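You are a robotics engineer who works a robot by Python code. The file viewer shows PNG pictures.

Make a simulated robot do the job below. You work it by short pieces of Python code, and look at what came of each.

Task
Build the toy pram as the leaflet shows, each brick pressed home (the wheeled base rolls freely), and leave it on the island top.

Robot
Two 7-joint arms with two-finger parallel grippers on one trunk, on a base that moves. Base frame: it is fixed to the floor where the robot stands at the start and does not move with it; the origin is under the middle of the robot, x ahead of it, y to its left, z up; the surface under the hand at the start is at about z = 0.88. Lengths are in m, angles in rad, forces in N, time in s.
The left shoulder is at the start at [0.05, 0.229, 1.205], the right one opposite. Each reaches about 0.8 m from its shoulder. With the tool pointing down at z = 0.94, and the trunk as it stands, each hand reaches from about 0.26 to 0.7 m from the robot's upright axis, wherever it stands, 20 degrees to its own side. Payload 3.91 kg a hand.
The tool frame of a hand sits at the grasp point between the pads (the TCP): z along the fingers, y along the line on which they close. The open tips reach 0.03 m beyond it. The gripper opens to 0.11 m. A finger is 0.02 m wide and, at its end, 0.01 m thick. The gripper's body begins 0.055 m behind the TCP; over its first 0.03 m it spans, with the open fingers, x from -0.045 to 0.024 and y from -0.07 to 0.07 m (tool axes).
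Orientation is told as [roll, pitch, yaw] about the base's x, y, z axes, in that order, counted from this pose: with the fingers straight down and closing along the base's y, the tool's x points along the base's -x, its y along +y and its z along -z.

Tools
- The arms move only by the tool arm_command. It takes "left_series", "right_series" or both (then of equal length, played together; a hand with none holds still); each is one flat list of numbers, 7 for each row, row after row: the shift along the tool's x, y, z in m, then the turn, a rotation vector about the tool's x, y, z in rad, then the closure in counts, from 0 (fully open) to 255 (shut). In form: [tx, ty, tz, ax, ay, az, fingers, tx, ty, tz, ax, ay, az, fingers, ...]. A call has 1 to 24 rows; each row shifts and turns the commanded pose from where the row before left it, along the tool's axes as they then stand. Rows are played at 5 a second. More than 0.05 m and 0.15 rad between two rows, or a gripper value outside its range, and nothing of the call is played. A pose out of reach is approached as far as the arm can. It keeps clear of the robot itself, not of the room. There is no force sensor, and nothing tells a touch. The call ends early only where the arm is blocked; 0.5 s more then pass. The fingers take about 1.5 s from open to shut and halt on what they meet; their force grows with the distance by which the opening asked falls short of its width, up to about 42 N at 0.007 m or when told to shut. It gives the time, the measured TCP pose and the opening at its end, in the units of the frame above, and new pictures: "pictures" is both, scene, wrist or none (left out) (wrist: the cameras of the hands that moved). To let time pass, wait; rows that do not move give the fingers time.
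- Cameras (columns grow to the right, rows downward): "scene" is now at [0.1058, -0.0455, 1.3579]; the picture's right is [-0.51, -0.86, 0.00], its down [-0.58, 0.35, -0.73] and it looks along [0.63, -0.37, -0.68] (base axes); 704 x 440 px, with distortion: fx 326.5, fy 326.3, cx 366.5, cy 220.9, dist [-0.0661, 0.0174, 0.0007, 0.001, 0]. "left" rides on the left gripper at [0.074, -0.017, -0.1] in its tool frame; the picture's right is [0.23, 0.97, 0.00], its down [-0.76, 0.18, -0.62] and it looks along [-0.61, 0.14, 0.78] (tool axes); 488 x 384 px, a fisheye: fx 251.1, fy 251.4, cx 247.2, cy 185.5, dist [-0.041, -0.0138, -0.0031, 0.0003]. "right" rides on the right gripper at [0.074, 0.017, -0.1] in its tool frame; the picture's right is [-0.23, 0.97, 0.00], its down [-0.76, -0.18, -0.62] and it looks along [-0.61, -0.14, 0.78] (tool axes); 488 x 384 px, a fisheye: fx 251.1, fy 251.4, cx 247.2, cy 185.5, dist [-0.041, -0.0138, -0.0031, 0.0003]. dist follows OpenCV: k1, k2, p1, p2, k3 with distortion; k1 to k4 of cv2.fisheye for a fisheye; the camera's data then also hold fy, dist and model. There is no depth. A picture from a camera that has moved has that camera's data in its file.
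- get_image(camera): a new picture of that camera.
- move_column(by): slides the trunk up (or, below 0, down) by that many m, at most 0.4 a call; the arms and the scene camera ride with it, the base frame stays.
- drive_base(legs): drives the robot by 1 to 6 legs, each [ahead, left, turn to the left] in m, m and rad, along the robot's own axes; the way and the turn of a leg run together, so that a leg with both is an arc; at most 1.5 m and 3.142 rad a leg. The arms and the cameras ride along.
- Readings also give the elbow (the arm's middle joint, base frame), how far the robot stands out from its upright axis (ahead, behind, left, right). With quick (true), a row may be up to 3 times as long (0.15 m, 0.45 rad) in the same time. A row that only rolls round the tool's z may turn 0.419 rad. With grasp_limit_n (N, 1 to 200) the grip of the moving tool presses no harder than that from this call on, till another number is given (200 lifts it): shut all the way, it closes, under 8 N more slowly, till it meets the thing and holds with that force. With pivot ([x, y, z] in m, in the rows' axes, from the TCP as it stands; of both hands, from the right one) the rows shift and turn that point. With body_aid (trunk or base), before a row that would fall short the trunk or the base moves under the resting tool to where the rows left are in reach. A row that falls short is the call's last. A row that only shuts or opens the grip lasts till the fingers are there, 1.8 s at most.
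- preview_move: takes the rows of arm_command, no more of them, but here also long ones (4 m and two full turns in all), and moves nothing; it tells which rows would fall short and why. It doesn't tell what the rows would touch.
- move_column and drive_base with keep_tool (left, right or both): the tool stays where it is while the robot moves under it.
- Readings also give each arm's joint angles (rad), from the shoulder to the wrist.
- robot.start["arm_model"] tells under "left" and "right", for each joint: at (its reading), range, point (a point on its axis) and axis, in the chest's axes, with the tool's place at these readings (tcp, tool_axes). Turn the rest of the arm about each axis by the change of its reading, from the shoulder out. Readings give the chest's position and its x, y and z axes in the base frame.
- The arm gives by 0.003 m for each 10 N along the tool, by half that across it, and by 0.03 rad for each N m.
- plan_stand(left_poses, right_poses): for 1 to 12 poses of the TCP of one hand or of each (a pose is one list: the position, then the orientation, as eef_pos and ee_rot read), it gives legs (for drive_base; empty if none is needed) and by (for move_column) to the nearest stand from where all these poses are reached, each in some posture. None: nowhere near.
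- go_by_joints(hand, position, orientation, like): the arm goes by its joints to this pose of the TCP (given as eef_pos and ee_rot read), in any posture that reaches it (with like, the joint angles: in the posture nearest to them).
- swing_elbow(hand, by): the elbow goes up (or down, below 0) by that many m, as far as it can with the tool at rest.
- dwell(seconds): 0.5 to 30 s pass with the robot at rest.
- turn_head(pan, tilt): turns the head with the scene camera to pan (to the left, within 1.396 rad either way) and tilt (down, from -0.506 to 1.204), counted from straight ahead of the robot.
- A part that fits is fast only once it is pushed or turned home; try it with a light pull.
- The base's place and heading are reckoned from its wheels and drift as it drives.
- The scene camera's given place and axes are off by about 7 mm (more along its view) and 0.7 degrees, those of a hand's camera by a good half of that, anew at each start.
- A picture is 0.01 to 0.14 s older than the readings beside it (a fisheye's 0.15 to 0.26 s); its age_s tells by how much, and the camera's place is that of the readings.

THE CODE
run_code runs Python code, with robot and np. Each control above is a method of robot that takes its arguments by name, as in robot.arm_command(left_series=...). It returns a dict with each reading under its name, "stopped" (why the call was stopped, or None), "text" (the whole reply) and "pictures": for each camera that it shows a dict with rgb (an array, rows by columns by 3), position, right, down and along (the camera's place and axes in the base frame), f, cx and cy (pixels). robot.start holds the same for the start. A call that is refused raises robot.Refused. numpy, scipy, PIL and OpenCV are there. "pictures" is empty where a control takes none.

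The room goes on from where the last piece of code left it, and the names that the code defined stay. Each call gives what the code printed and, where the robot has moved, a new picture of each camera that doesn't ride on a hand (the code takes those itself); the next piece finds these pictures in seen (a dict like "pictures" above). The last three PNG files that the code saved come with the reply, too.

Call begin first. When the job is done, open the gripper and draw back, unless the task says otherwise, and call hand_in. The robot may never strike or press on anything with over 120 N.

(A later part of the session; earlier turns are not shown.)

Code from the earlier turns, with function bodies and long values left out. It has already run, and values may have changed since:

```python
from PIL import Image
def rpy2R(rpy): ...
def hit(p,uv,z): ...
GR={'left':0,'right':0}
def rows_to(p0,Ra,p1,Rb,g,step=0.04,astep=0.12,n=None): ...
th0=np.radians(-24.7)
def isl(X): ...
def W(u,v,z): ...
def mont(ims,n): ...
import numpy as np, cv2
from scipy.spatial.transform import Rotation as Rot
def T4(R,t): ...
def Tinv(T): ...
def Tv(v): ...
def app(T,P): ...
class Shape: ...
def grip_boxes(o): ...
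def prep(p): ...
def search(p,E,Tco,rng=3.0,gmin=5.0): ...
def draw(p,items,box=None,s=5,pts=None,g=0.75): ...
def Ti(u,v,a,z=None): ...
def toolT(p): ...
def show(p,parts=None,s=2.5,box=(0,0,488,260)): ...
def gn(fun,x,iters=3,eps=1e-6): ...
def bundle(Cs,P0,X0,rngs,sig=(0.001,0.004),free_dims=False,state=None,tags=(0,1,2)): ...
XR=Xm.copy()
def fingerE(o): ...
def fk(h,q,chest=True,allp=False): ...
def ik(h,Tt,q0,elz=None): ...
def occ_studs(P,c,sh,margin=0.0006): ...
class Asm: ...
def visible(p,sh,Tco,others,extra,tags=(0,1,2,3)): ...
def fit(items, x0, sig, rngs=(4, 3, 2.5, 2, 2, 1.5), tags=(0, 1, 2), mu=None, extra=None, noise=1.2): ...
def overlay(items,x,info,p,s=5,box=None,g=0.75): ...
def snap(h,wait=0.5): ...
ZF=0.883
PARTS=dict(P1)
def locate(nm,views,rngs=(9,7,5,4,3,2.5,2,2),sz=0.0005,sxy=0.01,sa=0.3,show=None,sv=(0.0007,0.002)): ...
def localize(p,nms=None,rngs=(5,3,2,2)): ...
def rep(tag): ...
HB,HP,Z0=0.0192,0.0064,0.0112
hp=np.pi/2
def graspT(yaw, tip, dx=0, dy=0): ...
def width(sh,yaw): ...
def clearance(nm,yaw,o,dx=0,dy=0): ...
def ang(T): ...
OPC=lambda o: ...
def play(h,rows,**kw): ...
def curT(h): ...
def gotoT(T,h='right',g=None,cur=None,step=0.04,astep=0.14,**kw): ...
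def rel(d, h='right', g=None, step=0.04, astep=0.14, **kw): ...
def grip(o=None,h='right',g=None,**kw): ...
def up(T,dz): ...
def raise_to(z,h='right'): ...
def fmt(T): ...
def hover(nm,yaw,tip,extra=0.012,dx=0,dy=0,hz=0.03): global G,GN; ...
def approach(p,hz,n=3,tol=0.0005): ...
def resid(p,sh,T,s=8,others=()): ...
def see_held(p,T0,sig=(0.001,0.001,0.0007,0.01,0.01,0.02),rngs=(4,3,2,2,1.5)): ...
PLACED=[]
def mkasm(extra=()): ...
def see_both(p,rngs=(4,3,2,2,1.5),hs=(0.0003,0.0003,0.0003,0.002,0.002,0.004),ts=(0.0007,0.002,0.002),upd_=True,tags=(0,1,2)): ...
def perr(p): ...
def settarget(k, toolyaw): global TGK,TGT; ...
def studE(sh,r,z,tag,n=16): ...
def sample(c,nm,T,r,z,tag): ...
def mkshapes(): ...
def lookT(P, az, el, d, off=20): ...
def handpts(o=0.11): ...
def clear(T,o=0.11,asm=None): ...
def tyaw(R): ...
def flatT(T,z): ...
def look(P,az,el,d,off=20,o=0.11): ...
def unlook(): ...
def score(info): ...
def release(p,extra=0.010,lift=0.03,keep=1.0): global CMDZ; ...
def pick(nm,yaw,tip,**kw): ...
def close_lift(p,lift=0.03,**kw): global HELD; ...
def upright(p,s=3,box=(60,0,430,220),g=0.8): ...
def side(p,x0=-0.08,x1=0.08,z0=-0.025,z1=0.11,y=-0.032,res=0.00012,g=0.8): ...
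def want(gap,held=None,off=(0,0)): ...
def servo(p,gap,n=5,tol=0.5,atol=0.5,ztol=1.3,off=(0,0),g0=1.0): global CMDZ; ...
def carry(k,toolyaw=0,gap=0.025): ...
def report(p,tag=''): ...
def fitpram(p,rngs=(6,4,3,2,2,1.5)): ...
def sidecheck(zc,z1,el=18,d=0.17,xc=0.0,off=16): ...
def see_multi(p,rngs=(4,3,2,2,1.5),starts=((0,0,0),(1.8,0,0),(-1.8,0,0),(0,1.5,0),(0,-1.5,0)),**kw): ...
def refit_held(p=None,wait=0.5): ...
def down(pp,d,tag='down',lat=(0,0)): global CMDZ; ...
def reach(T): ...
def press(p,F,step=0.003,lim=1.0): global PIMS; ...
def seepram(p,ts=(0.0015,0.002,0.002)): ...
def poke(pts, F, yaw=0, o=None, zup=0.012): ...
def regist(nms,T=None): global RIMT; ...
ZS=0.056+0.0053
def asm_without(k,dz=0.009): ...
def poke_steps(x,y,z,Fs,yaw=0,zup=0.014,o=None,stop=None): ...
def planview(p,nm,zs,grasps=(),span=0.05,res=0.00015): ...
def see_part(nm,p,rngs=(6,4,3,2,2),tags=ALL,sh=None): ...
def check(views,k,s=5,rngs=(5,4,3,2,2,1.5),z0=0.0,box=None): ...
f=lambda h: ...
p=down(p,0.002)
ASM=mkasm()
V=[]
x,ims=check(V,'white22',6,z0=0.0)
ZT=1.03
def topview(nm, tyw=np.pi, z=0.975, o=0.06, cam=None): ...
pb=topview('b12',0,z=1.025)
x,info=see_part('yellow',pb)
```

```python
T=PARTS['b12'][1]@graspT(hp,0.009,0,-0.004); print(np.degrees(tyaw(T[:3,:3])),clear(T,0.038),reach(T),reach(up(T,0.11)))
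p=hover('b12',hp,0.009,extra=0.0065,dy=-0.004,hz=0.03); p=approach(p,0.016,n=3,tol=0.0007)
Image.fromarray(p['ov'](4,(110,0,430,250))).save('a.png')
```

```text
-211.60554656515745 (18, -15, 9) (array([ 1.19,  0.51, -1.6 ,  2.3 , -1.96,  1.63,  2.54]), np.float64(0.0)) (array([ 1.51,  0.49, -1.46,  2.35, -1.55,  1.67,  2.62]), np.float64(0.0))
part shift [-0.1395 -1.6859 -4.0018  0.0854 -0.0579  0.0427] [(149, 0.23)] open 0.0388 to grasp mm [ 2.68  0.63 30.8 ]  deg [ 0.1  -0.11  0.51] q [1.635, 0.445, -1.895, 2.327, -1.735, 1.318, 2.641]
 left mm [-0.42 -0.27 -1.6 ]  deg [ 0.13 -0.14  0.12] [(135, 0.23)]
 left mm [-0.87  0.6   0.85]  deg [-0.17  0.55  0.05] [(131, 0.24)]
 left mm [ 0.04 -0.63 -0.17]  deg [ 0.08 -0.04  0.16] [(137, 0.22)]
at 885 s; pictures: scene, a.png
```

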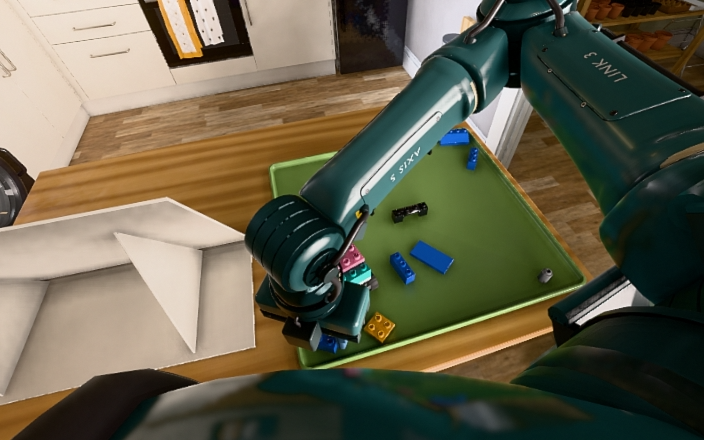

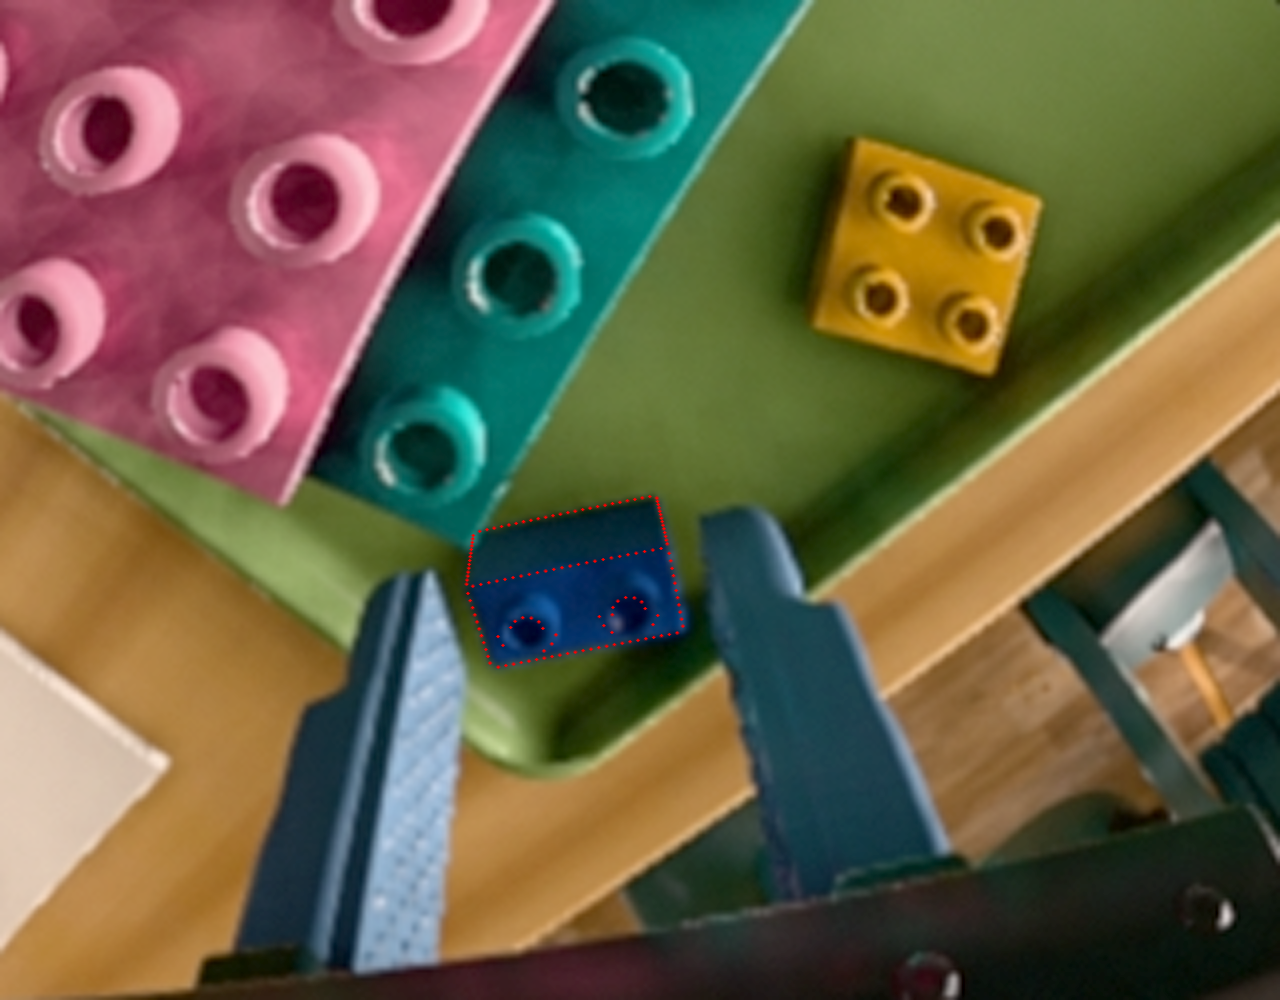

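```python
_see_part2=see_part
def see_part(nm,p,*a,**k):
    p['occ']=[([(lo-0.001,hi+[.001,.001,.005]) for lo,hi in ASM.boxes],Tinv(p['T'])@PARTS['base'][1])]
    return _see_part2(nm,p,*a,**k)
p=approach(p,0.0,n=1); i1=p['ov'](5,(190,90,330,210)); p=close_lift(p,lift=0.025)
Image.fromarray(mont([i1,p['ov'](5,(190,90,330,210))],2)).save('a.png')
```

```text
left mm [0.12 0.18 0.23]  deg [ 0.09 -0.11 -0.36] [(96, 0.24)]
opening 0.0302
held: shift [-0.23 -0.08 -0.09  0.13 -0.22  1.46] [(78, 0.21)] 
 vs nominal mm [0.2  0.29 0.31]  deg [ 0.1  -0.12 -0.08] open 0.0302
at 888 s; pictures: scene, a.png
```

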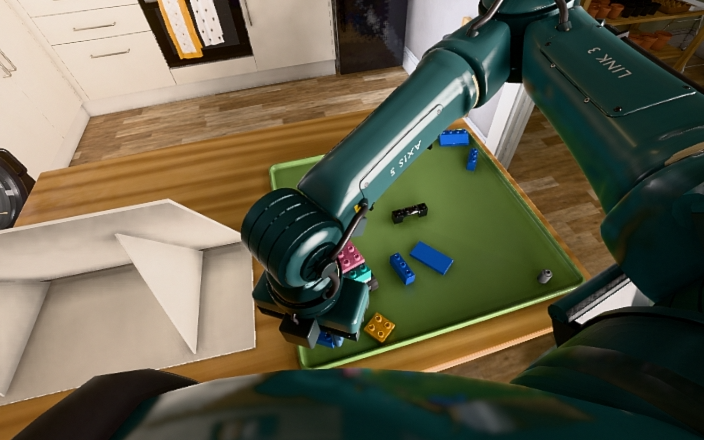

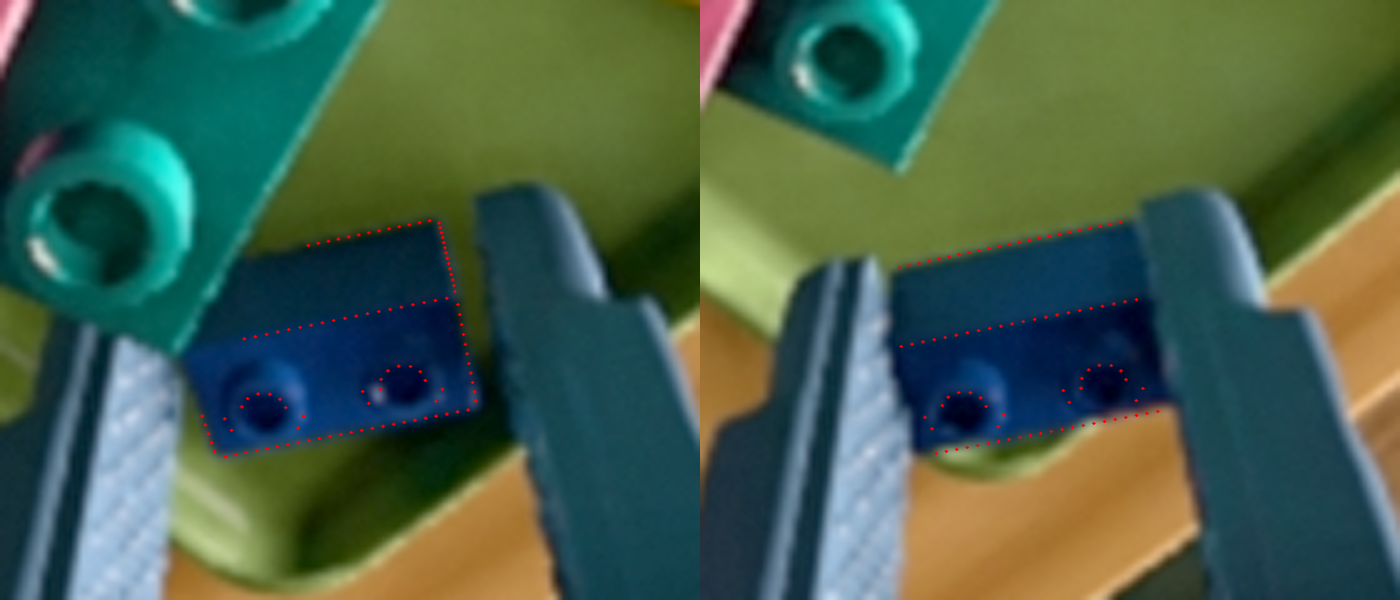

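```python
sc_=seen['scene']; print(isl(hit(sc_,[[254,347],[249,240]],0.881)),isl(hit(sc_,[[172,200]],1.139)),isl(hit(sc_,[[297,362],[270,165]],0.9)))
HPTS=handpts(0.11)[::3]
def path_ok(cur,rows):
    T=cur.copy(); worst=1
    for r in rows:
        T=T@Tv(np.array(r[:6])); I=isl(app(T,HPTS)); m=(I[:,0]>0.51)&(I[:,0]<0.74)&(I[:,2]<1.165)
        if m.any(): worst=min(worst,0.283-I[m,1].max())
    return worst
def mkrows(cur,T,h,step,astep):
    rows=[]; a0,a1=tyaw(cur[:3,:3]),tyaw(T[:3,:3])
    if h=='right' and abs(a1-a0)>2.5:
        Rm=Rot.from_rotvec([0,0,(a1-a0)/2]).as_matrix()@cur[:3,:3]; pm=(cur[:3,3]+T[:3,3])/2
        rows+=rows_to(cur[:3,3],cur[:3,:3],pm,Rm,GR[h],step,astep); cur=T4(Rm,pm)
    return rows+rows_to(cur[:3,3],cur[:3,:3],T[:3,3],T[:3,:3],GR[h],step,astep)
def gotoT(T,h='right',g=None,cur=None,step=0.04,astep=0.14,**kw):
    cur=curT(h) if cur is None else cur
    if g is not None: GR[h]=g
    rows=mkrows(cur,T,h,step,astep)
    if h=='right' and len(rows)>4 and path_ok(cur,rows)<0.02 and abs(tyaw(cur[:3,:3])-tyaw(T[:3,:3]))>0.5 and min(cur[2,3],T[2,3])>ZT-0.01:
        w=W(0.62,0.07,max(cur[2,3],T[2,3])); A=T4(cur[:3,:3],w); B=T4(T[:3,:3],w)
        rows=mkrows(cur,A,h,step,astep)+mkrows(A,B,h,step,astep)+mkrows(B,T,h,step,astep); print('detour, clearance %.3f'%path_ok(cur,rows))
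    return play(h,rows,**kw)
p=carry('b12',0,gap=0.025); p=servo(p,0.014,off=(1.0,0),tol=0.6,n=4); 
Image.fromarray(p['ov'](4,(110,0,430,250))).save('a.png')
```

```text
[[0.5239 0.2884 0.881 ]
 [0.7161 0.2796 0.881 ]] [[0.5748 0.2875 1.139 ]] [[0.4802 0.2305 0.9   ]
 [0.881  0.2194 0.9   ]]
yaw off wish 0.1
detour, clearance 0.031
refit held [ 0.11 -0.13 -0.06 -0.56 -0.04  0.26] [(77, 0.32)] mm [0.31 0.18 0.37]  deg [ 0.1  -0.09 -0.1 ] 0.0302
carry err mm [-1.72 -0.07 23.43] deg [ 0.2  -0.05 -0.36] [(639, 0.31), (82, 0.33)] pram d [0.2 0.6 5.2 2.5] held d [0. 0. 0.]
[1.695, 0.632, -1.702, 1.934, -1.494, 1.478, -1.93]
servo err mm [ 1.65  0.78 14.03] deg [-0.48 -0.09  0.08] [(606, 0.33), (75, 0.31)] pram d [ 0.7 -1.2 -0.3  1.6] held d [-0.  0.  0.]
servo err mm [ 1.14 -0.09 14.19] deg [-0.34  0.3   0.1 ] [(605, 0.36), (75, 0.27)] pram d [-0.8  0.8 -1.6  1.2] held d [-0.  0.  0.]
at 902 s; pictures: scene, a.png
```

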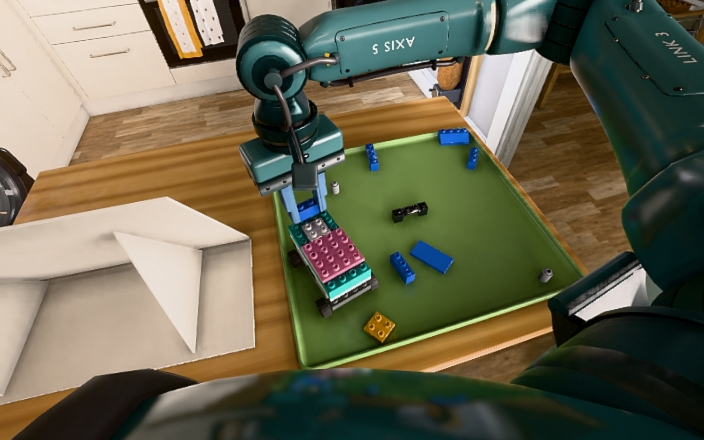

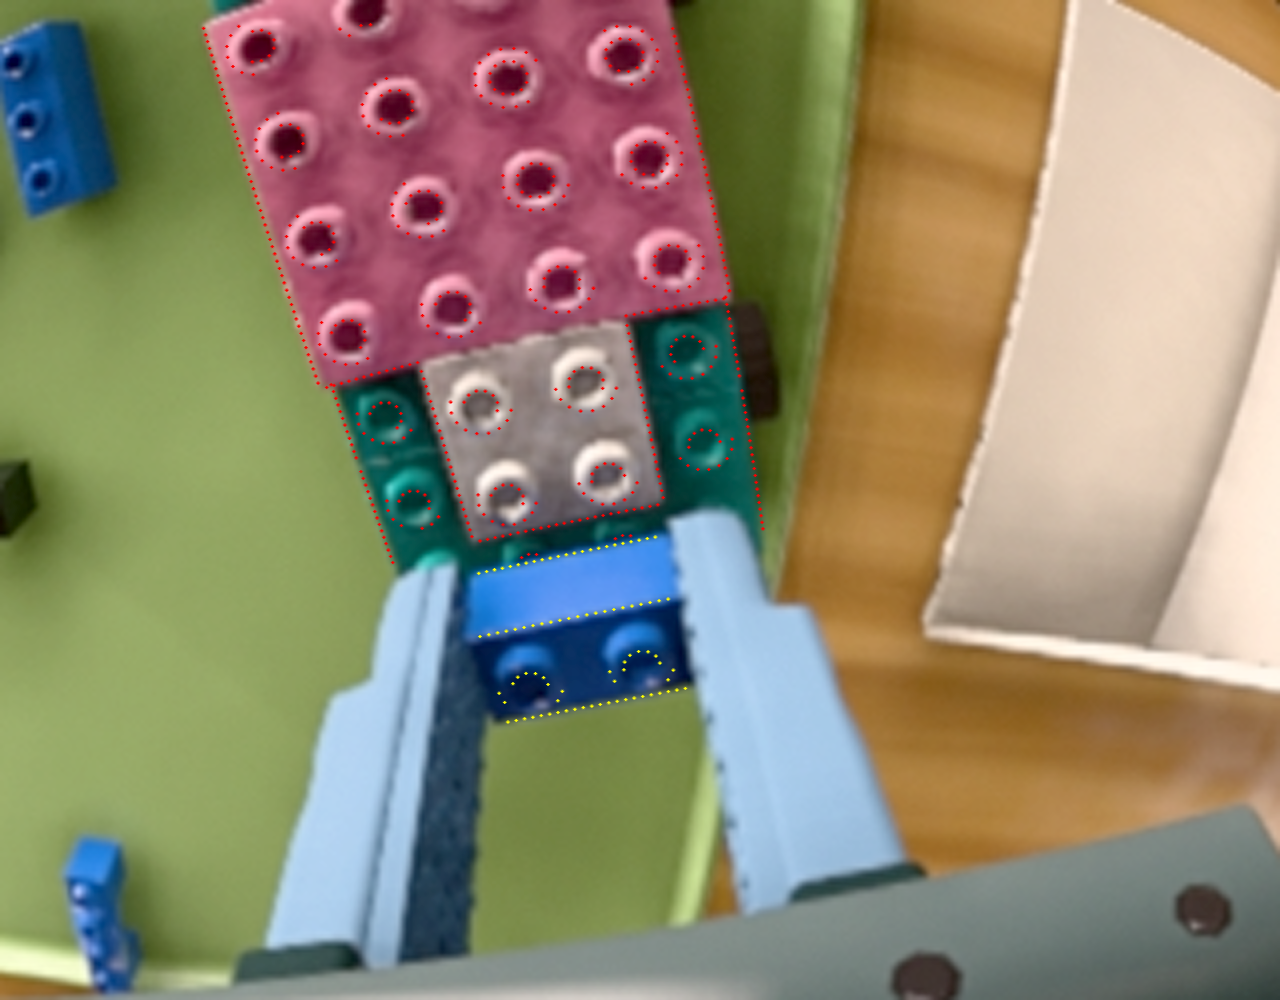

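```python
p=servo(p,0.0054,off=(0.7,0),n=3,tol=0.5,ztol=0.8,g0=0.6)
p=servo(p,0.0052,off=(-0.05,0),n=6,tol=0.35,ztol=0.9)
p=down(p,0.0025); p=down(p,0.002); p=down(p,0.002)
Image.fromarray(p['ov'](6,(180,80,340,210))).save('a.png')
```

```text
servo err mm [1.07 0.09 4.97] deg [0.16 0.04 0.14] [(585, 0.38), (52, 0.38)] pram d [-0.6 -0.3  1.4  2.4] held d [-0.   0.1  0. ]
servo err mm [0.07 0.98 5.29] deg [0.1  0.01 0.1 ] [(569, 0.36), (52, 0.38)] pram d [0.2 0.  1.6 1.8] held d [0.  0.1 0. ]
servo err mm [0.16 0.15 5.24] deg [ 0.13 -0.02  0.14] [(565, 0.39), (52, 0.36)] pram d [ 0.2 -0.1 -2.4  1.4] held d [-0.   0.1  0. ]
down cmd 2.7 F~2 z 1003.4 err [ 0.92 -0.38  3.34] [ 0.09 -0.07  0.15] [(586, 0.35), (52, 0.38)] held [-3.8  0.1 39.3]
down cmd 0.7 F~5 z 1002.0 err [ 0.55 -0.17  2.31] [ 0.05 -0.03  0.16] [(547, 0.37), (53, 0.41)] held [-3.8  0.1 39.3]
down cmd -1.3 F~5 z 998.8 err [ 0.64 -0.1   0.36] [ 0.1  -0.2   0.21] [(555, 0.38), (52, 0.41)] held [-3.8  0.1 39.3]
at 909 s; pictures: scene, a.png
```

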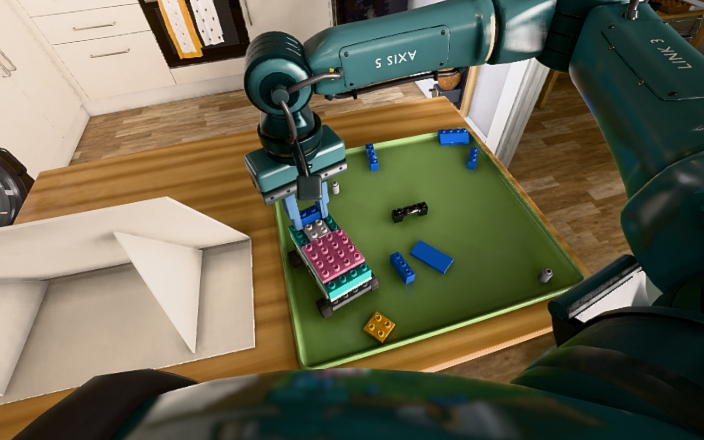

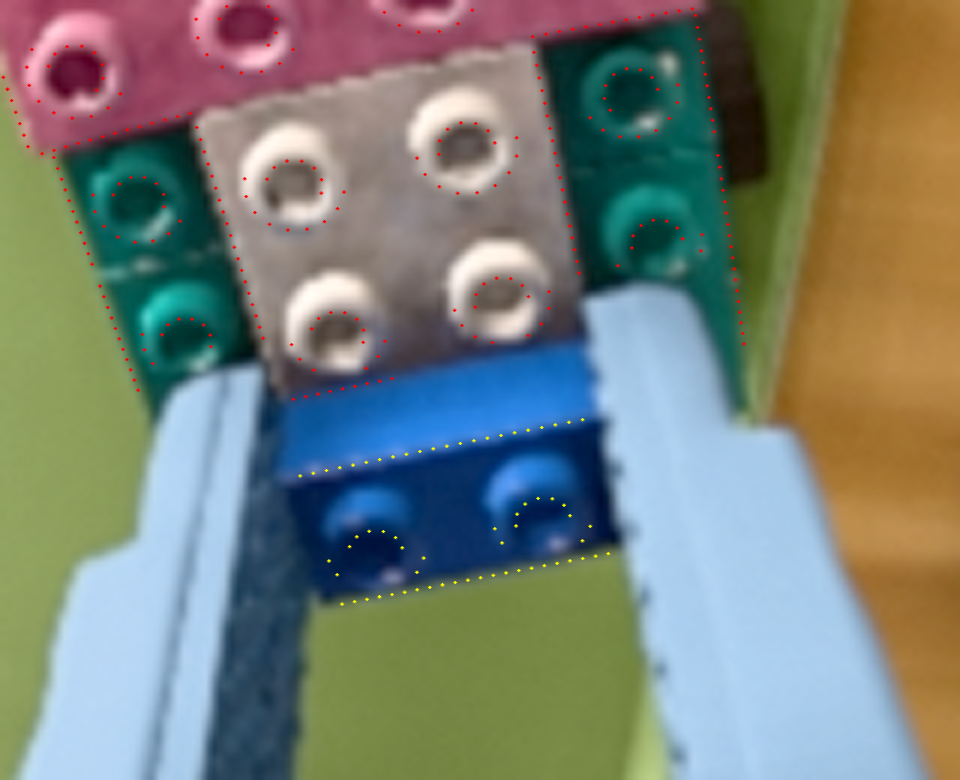

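```python
p=down(p,0.002); p=down(p,0.002); p=down(p,0.0015)
release(p,extra=0.008,lift=0.03,keep=0.5); PLACED.append('b12'); ASM=mkasm()
V=[]
for a in ((270,25,0.165,18),(360,30,0.16,25)):
    q=look([0.05,0,0.066],*a)
    if q: fitpram(q); V.append(q)
unlook()
x,ims=check(V,'b12',6,z0=0.0); Image.fromarray(mont(ims,2)).save('a.png')
```

```text
down cmd -3.3 F~9 z 999.6 err [ 0.56 -0.19 -0.62] [ 0.06 -0.23  0.15] [(536, 0.38), (52, 0.38)] held [-3.8  0.1 39.3]
down cmd -5.3 F~14 z 998.6 err [ 0.57 -0.14 -0.92] [ 0.01 -0.24  0.17] [(542, 0.38), (53, 0.47)] held [-3.8  0.1 39.3]
down cmd -6.8 F~19 z 998.5 err [ 0.57 -0.1  -1.01] [-0.02 -0.24  0.2 ] [(543, 0.39), (52, 0.39)] held [-3.8  0.1 39.3]
detour, clearance 0.065
look 270 25 (29, 91, 89) [1.487, 1.063, -1.641, 1.93, -0.963, 0.934, 2.084] elbow z 1.1934
pram [0.6091 0.1525 0.9026] 16.8 moved [-1.2  0.5  1.7] [(759, 0.3)]
look 360 30 (29, 74, 10) [1.611, 0.384, -1.761, 1.332, -1.037, 1.812, 0.866] elbow z 1.2146
pram [0.61   0.1523 0.9026] 16.5 moved [ 0.8 -0.5 -4. ] [(675, 0.33)]
b12 off mm [ 0.14  0.14 -0.1 ] deg [ 0.06 -1.16  0.33] sd [0.3  0.25 0.18] [0.63 1.04 0.67] [(679, 0.27), (62, 0.17), (562, 0.3), (106, 0.23)]
at 938 s; pictures: scene, a.png
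```

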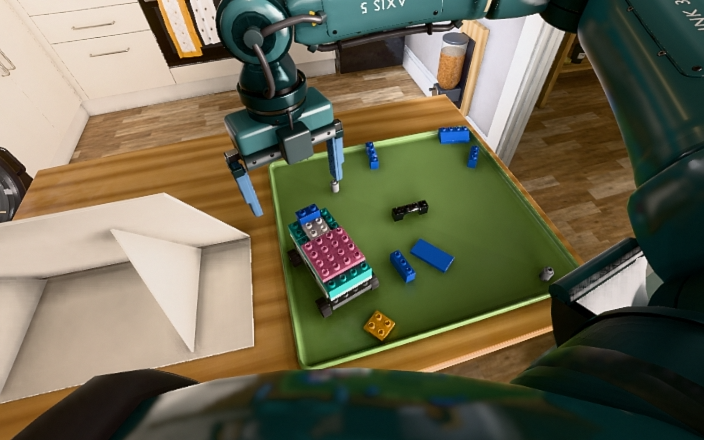

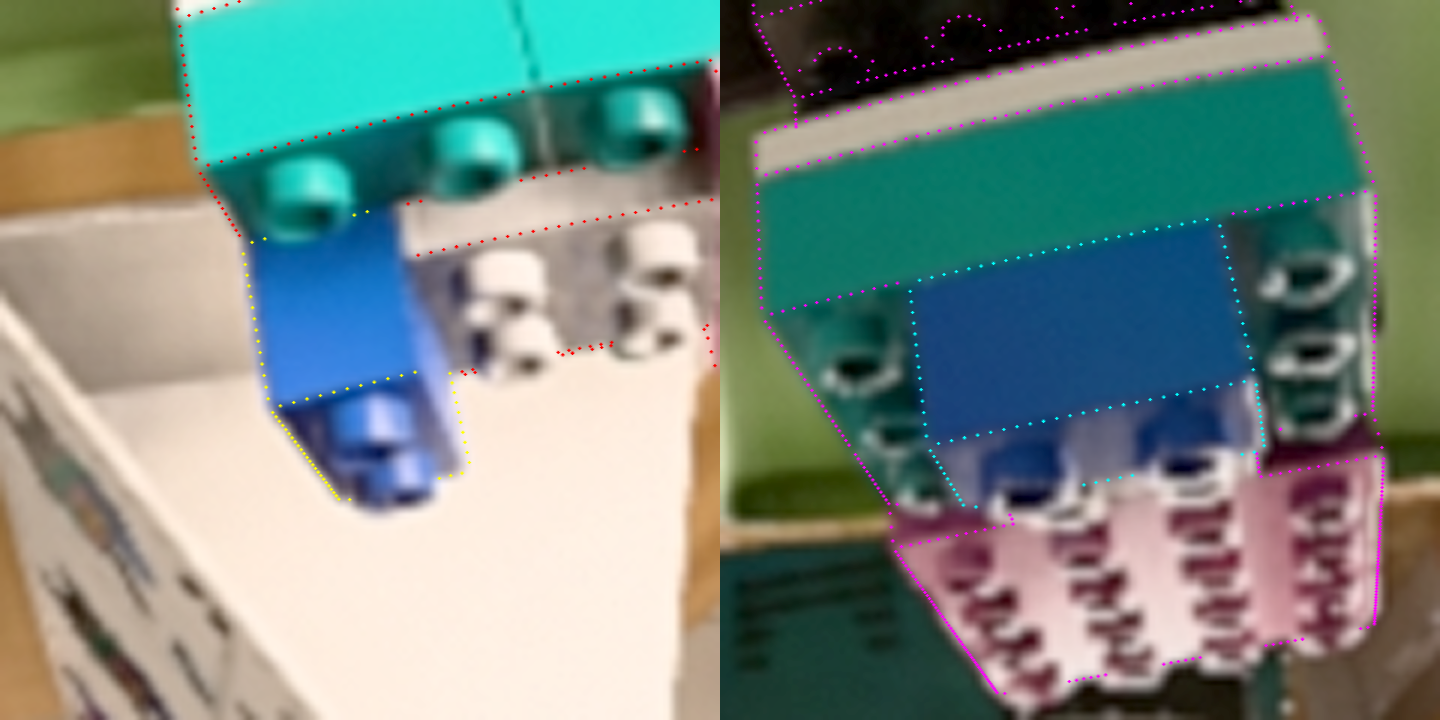

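```python
ZT=1.045
T=PARTS['b13a'][1]@graspT(0,0.013,-0.005); print(np.degrees(tyaw(T[:3,:3])),clear(T,0.026),reach(T),reach(up(T,0.12)))
p=hover('b13a',0,0.013,extra=0.010,dx=-0.005,hz=0.025); p=approach(p,0.012,n=2,tol=0.0008); p=approach(p,0.0,n=2,tol=0.0007)
i1=p['ov'](5,(190,70,330,220)); p=close_lift(p,lift=0.025)
Image.fromarray(mont([i1,p['ov'](5,(190,70,330,220))],2)).save('a.png')
```

```text
13.337862505162237 (12, -11, 154) (array([ 1.26,  1.1 , -1.58,  2.34, -1.88,  1.46, -1.91]), np.float64(0.0)) (array([ 1.52,  1.11, -1.38,  2.39, -1.48,  1.69, -1.89]), np.float64(0.0))
part shift [-0.7573 -0.5602  4.6669 -0.2268  0.1107 -0.1456] [(168, 0.24)] open 0.0261 to grasp mm [ 0.82  0.45 27.35]  deg [-0.11  0.   -0.44] q [1.555, 1.098, -1.805, 2.368, -1.754, 1.403, -1.883]
 left mm [-1.   -0.67  1.26]  deg [-0.16 -0.13  0.1 ] [(165, 0.26)]
 left mm [ 0.52  0.36 -0.49]  deg [-0.01 -0.03 -0.16] [(164, 0.24)]
 left mm [ 0.25  0.36 -0.42]  deg [-0.04  0.   -0.21] [(166, 0.27)]
opening 0.0144
held: shift [-0.05  0.13 -0.03 -0.15  0.62  3.15] [(93, 0.36)] 
 vs nominal mm [ 0.27  0.09 -0.4 ]  deg [-0.03  0.04 -0.18] open 0.0144
at 951 s; pictures: scene, a.png
```

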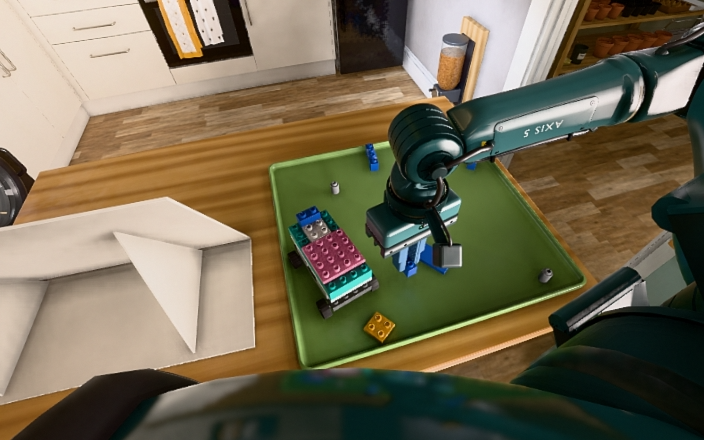

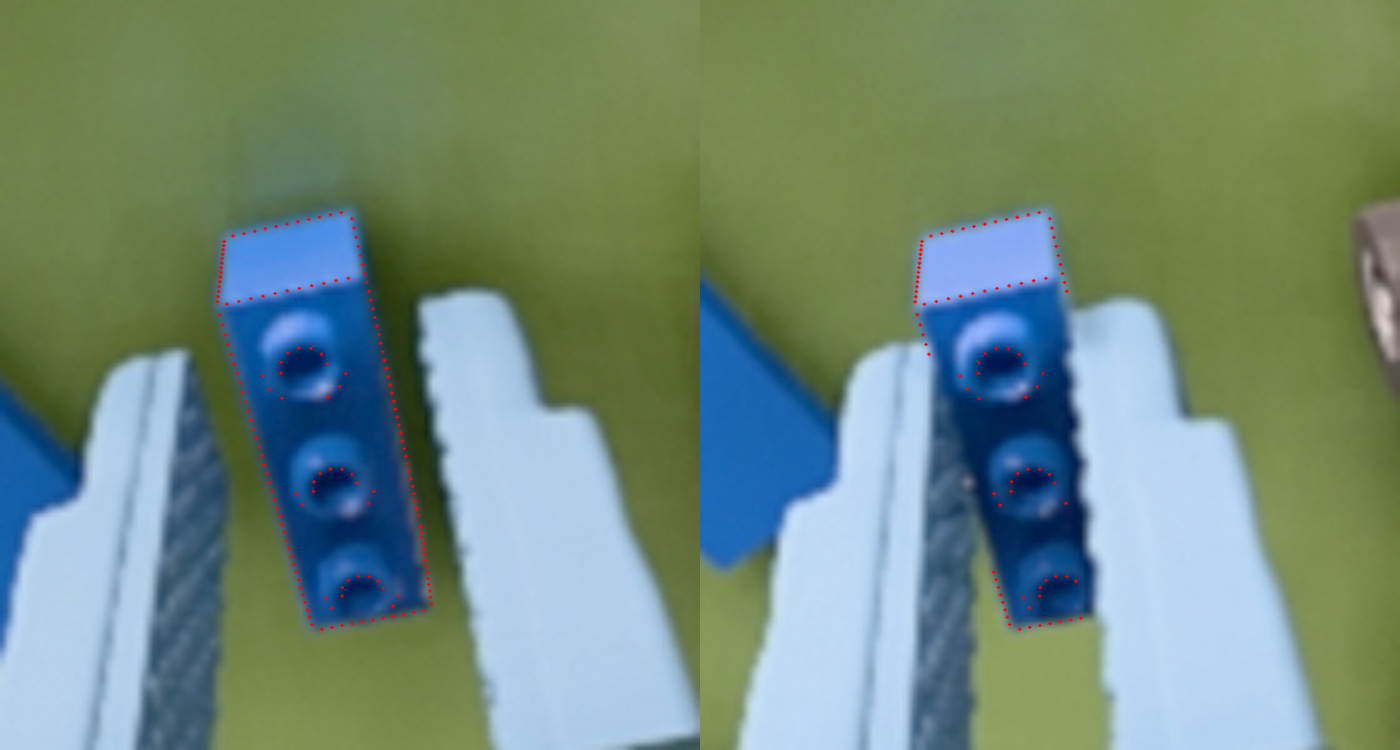

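```python
import inspect
p=carry('b13L',0,0.034)
p=servo(p,0.026,n=3,off=(1,1))
p['ov'](2,None).save('a.png') if False else None
im=p['ov'](3,(110,20,400,260)); (Image.fromarray(im) if isinstance(im,np.ndarray) else im).save('a.png')
```

```text
yaw off wish 0.2
refit held [ 0.26 -0.07 -0.3  -0.2   0.43  1.02] [(79, 0.33)] mm [-0.01  0.03 -0.1 ]  deg [-0.02  0.06 -0.24] 0.0144
carry err mm [ 1.69  0.7  32.23] deg [ 0.05  0.37 -0.15] [(841, 0.27), (79, 0.31)] pram d [-2.9 -1.3  1.   1. ] held d [ 0. -0. -0.]
[1.717, 0.572, -1.67, 1.963, -1.459, 1.506, -1.843]
servo err mm [ 1.01  1.41 26.11] deg [-0.19 -0.07  0.41] [(806, 0.25), (81, 0.31)] pram d [2.5 0.8 0.9 0.4] held d [-0.  0. -0.]
at 956 s; pictures: scene, a.png
```

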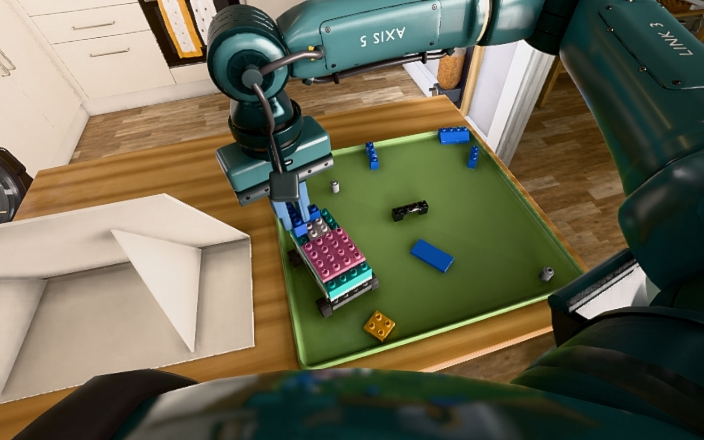

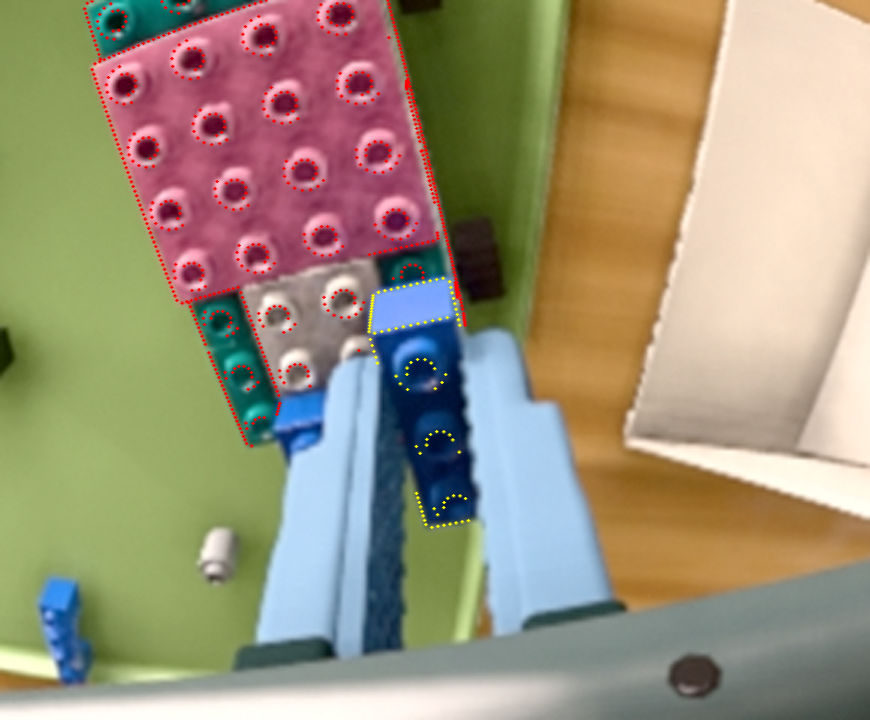

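```python
def sv(p,name='a.png',s=3,box=(110,20,400,260)):
    im=p['ov'](s,box); (Image.fromarray(im) if isinstance(im,np.ndarray) else im).save(name)
p=servo(p,0.015,n=2,off=(1,1),g0=0.7)
p=servo(p,0.0085,n=3,off=(0.7,0.7),g0=0.7)
sv(p)
```

```text
servo err mm [ 2.16  1.57 13.83] deg [-0.23 -0.04 -0.02] [(752, 0.29), (84, 0.29)] pram d [-0.2  0.  -1.6  0.3] held d [-0.  0. -0.]
servo err mm [ 0.88  1.42 15.44] deg [ 0.21 -0.04 -0.06] [(758, 0.3), (84, 0.32)] pram d [-1.  -0.8  1.6  1.6] held d [-0.  0.  0.]
servo err mm [1.44 1.22 7.91] deg [ 0.22 -0.02 -0.08] [(744, 0.28), (83, 0.36)] pram d [-0.2  0.5  0.6  0.9] held d [0. 0. 0.]
servo err mm [1.49 1.22 8.1 ] deg [ 0.21 -0.02 -0.08] [(750, 0.25), (83, 0.35)] pram d [ 0.1 -0.1  0.1  0.7] held d [0. 0. 0.]
servo err mm [0.94 0.17 9.09] deg [-0.18  0.19 -0.1 ] [(753, 0.26), (85, 0.42)] pram d [ 0.9  1.3 -1.2  1.2] held d [ 0. -0.  0.]
at 962 s; pictures: scene, a.png
```

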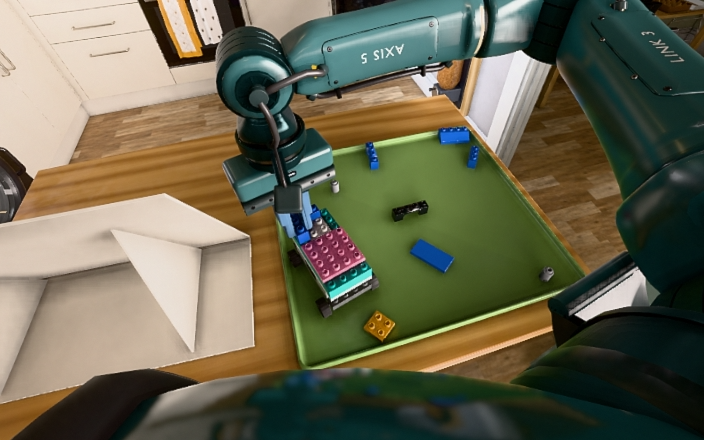

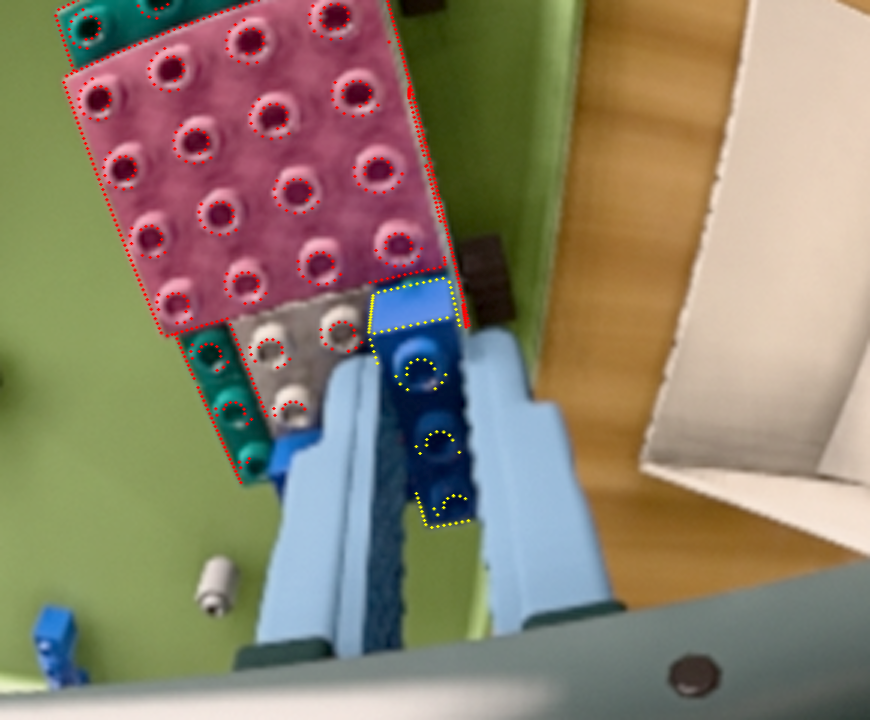

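```python
p=servo(p,0.0053,n=4,off=(0.2,0.1),g0=0.6,tol=0.4,ztol=0.8)
sv(p)
```

```text
servo err mm [ 0.45 -0.14  4.95] deg [-0.24  0.25 -0.09] [(725, 0.29), (69, 0.47)] pram d [-0.7 -0.6  0.2  0.8] held d [0.1 0.  0. ]
at 963 s; pictures: scene, a.png
```

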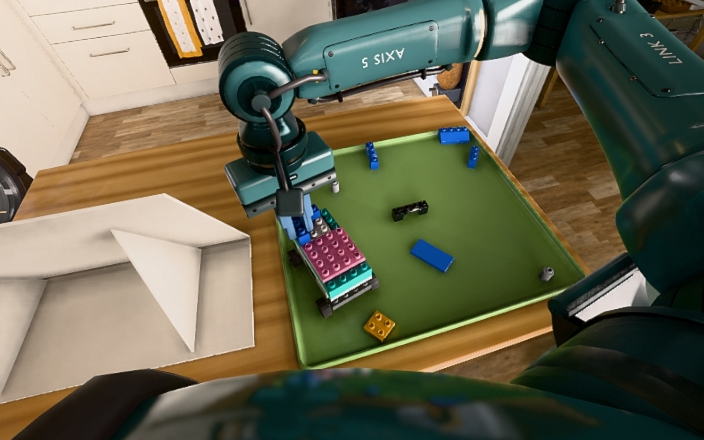

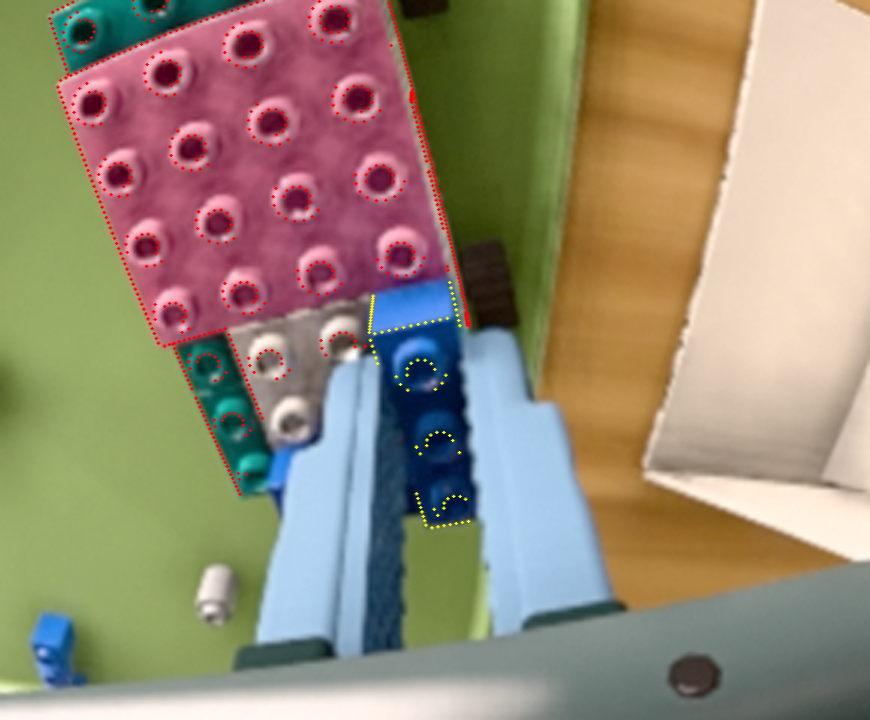

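```python
p=down(p,0.0025)
p=down(p,0.0025)
sv(p)
```

```text
down cmd 2.4 F~4 z 1006.0 err [0.58 0.07 3.61] [-0.18  0.19 -0.03] [(723, 0.28), (70, 0.38)] held [-5.1  0.1 42.9]
down cmd -0.1 F~9 z 1005.0 err [ 0.58 -0.03  2.66] [-0.11 -0.14 -0.01] [(719, 0.27), (67, 0.33)] held [-5.1  0.  42.8]
at 965 s; pictures: scene, a.png
```

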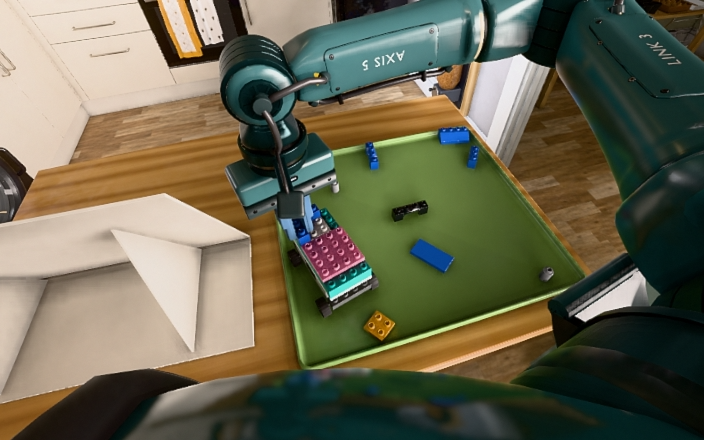

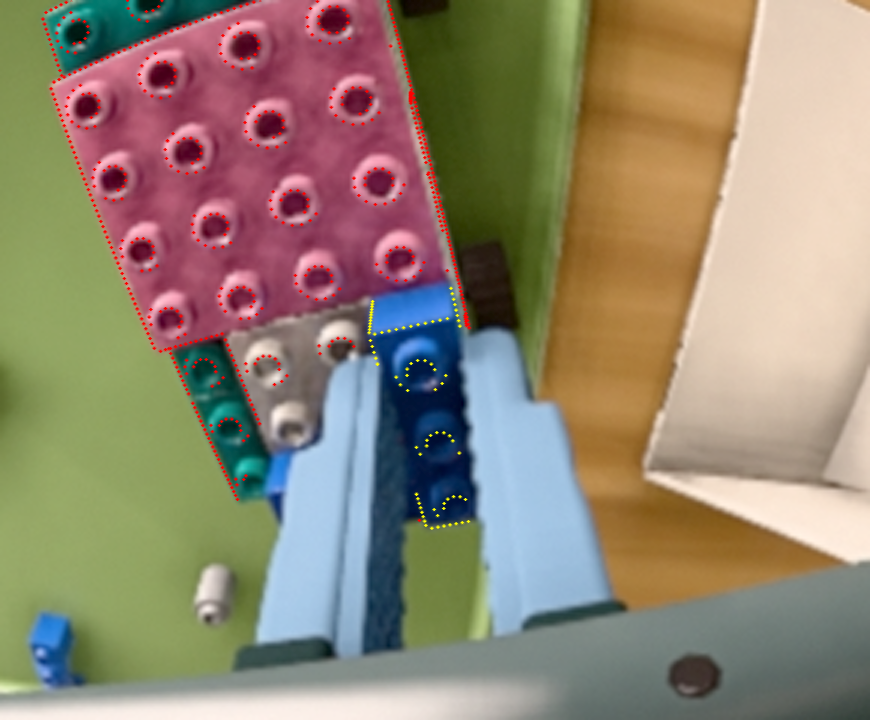

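```python
p=down(p,0.0025)
p=down(p,0.0025)
p=down(p,0.002)
sv(p)
```

```text
down cmd -2.6 F~9 z 1002.1 err [ 0.61 -0.13  0.09] [-0.04 -0.12  0.03] [(712, 0.3), (66, 0.35)] held [-5.1  0.1 42.9]
down cmd -5.1 F~17 z 1002.0 err [ 0.63 -0.13 -0.08] [ 0.03 -0.11  0.06] [(713, 0.3), (67, 0.3)] held [-5.1  0.1 42.9]
down cmd -7.1 F~23 z 1002.0 err [ 0.64 -0.16 -0.13] [ 0.05 -0.09  0.05] [(730, 0.31), (68, 0.33)] held [-5.2  0.1 42.8]
at 968 s; pictures: scene, a.png
```

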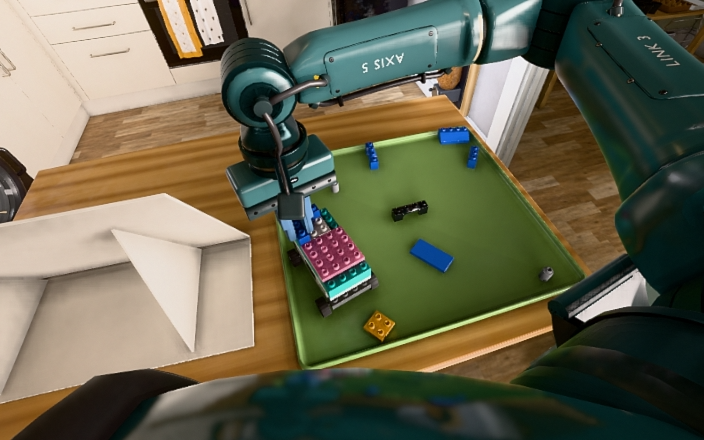

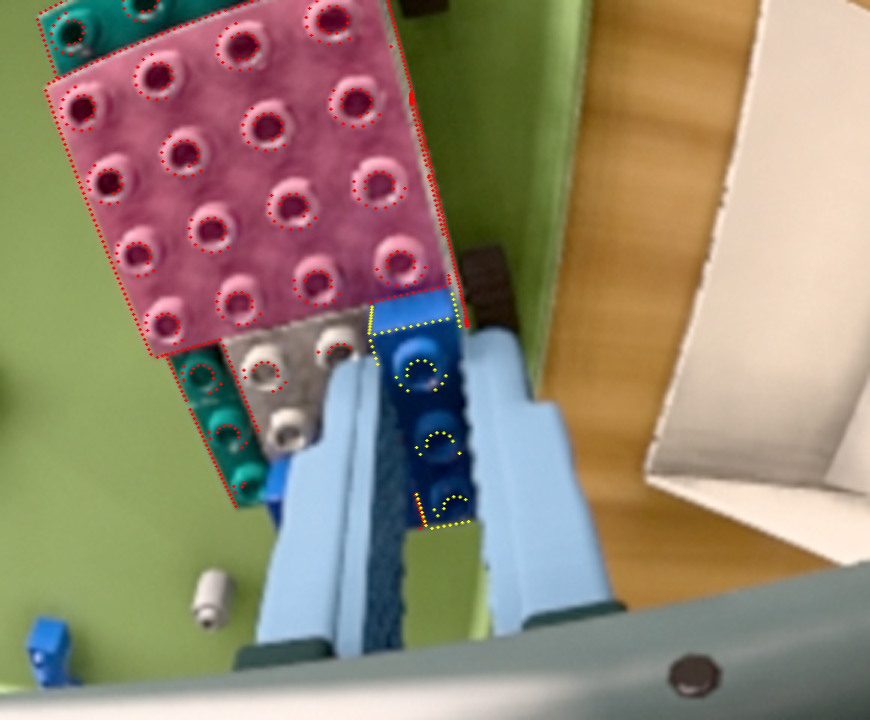

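```python
release(p,extra=0.007,lift=0.035)
PLACED.append('b13L'); ASM=mkasm()
for ty in (np.pi, -hp, 0, -np.pi):
    R=rpy2R([0,0,th0+ty]); c=PARTS['b13b'][1][:3,3]; t=c-R@np.array([0.060,0.013,0]); t[2]=0.975
    print(ty, reach(T4(R,t)))
print([ (y,dx,clearance('b13b',y,0.024,dx)) for y in (0,np.pi) for dx in (-0.008,-0.005,0,0.005,0.008)])
```

```text
3.141592653589793 (array([ 1.39,  1.4 , -1.48,  1.71, -1.61,  1.48,  0.51]), np.float64(0.0))
-1.5707963267948966 (array([ 1.39,  1.33, -1.46,  1.34, -1.6 ,  1.49, -1.35]), np.float64(0.0))
0 (array([ 1.42,  1.03, -1.45,  1.03, -1.63,  1.53, -2.95]), np.float64(0.0))
-3.141592653589793 (array([ 1.39,  1.4 , -1.48,  1.71, -1.61,  1.48,  0.51]), np.float64(0.0))
[(0, -0.008, (np.float64(5.3), 'rim')), (0, -0.005, (np.float64(3.7), 'rim')), (0, 0, (np.float64(0.9), 'rim')), (0, 0.005, (np.float64(-1.9), 'rim')), (0, 0.008, (np.float64(-3.6), 'rim')), (3.141592653589793, -0.008, (np.float64(5.3), 'rim')), (3.141592653589793, -0.005, (np.float64(3.7), 'rim')), (3.141592653589793, 0, (np.float64(0.9), 'rim')), (3.141592653589793, 0.005, (np.float64(-1.9), 'rim')), (3.141592653589793, 0.008, (np.float64(-3.6), 'rim'))]
at 972 s; pictures: scene
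```

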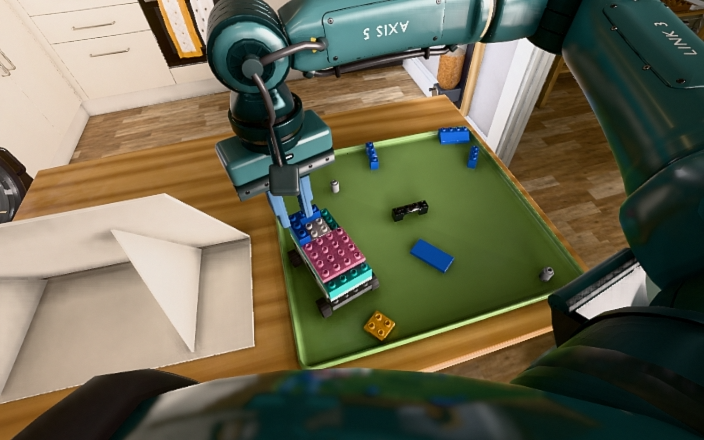

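```python
c=(PARTS['b13b'][1][:3,3]+PARTS['slope'][1][:3,3])/2
p=topview('b13b',-np.pi,z=0.975,o=0.08,cam=c)
x,info=see_part('slope',p); print(x*1000,info['q'],isl(PARTS['slope'][1][:3,3]),ang(PARTS['slope'][1]))
Image.fromarray(p['rgb']).resize((976,768),Image.BICUBIC).save('a.png')
im=planview(p,'b13b',[ZF,0.902],[(0,0.024,-0.005,0)]); (Image.fromarray(im) if isinstance(im,np.ndarray) else im).save('b.png')
im=planview(p,'slope',[ZF,0.902],[(0,0.040,0,0)]); (Image.fromarray(im) if isinstance(im,np.ndarray) else im).save('c.png')
```

```text
clear (246, 38, 374) (array([ 1.39,  1.28, -1.47,  1.54, -1.62,  1.5 ,  0.46]), np.float64(0.0))
b13b [-0.021   0.3417  1.7956 -0.1241 -0.4182 -0.1601] [(209, 0.42)] [[ 0.7887 -0.1846  0.8831]] -34.015003597768555
[-0.4454 -0.0086 -5.5879  0.0882  0.0004 -0.0688] [(59, 0.12)] [[ 0.8663 -0.1784  0.8831]] -101.28021558491025
at 980 s; pictures: scene, a.png, b.png, c.png
```

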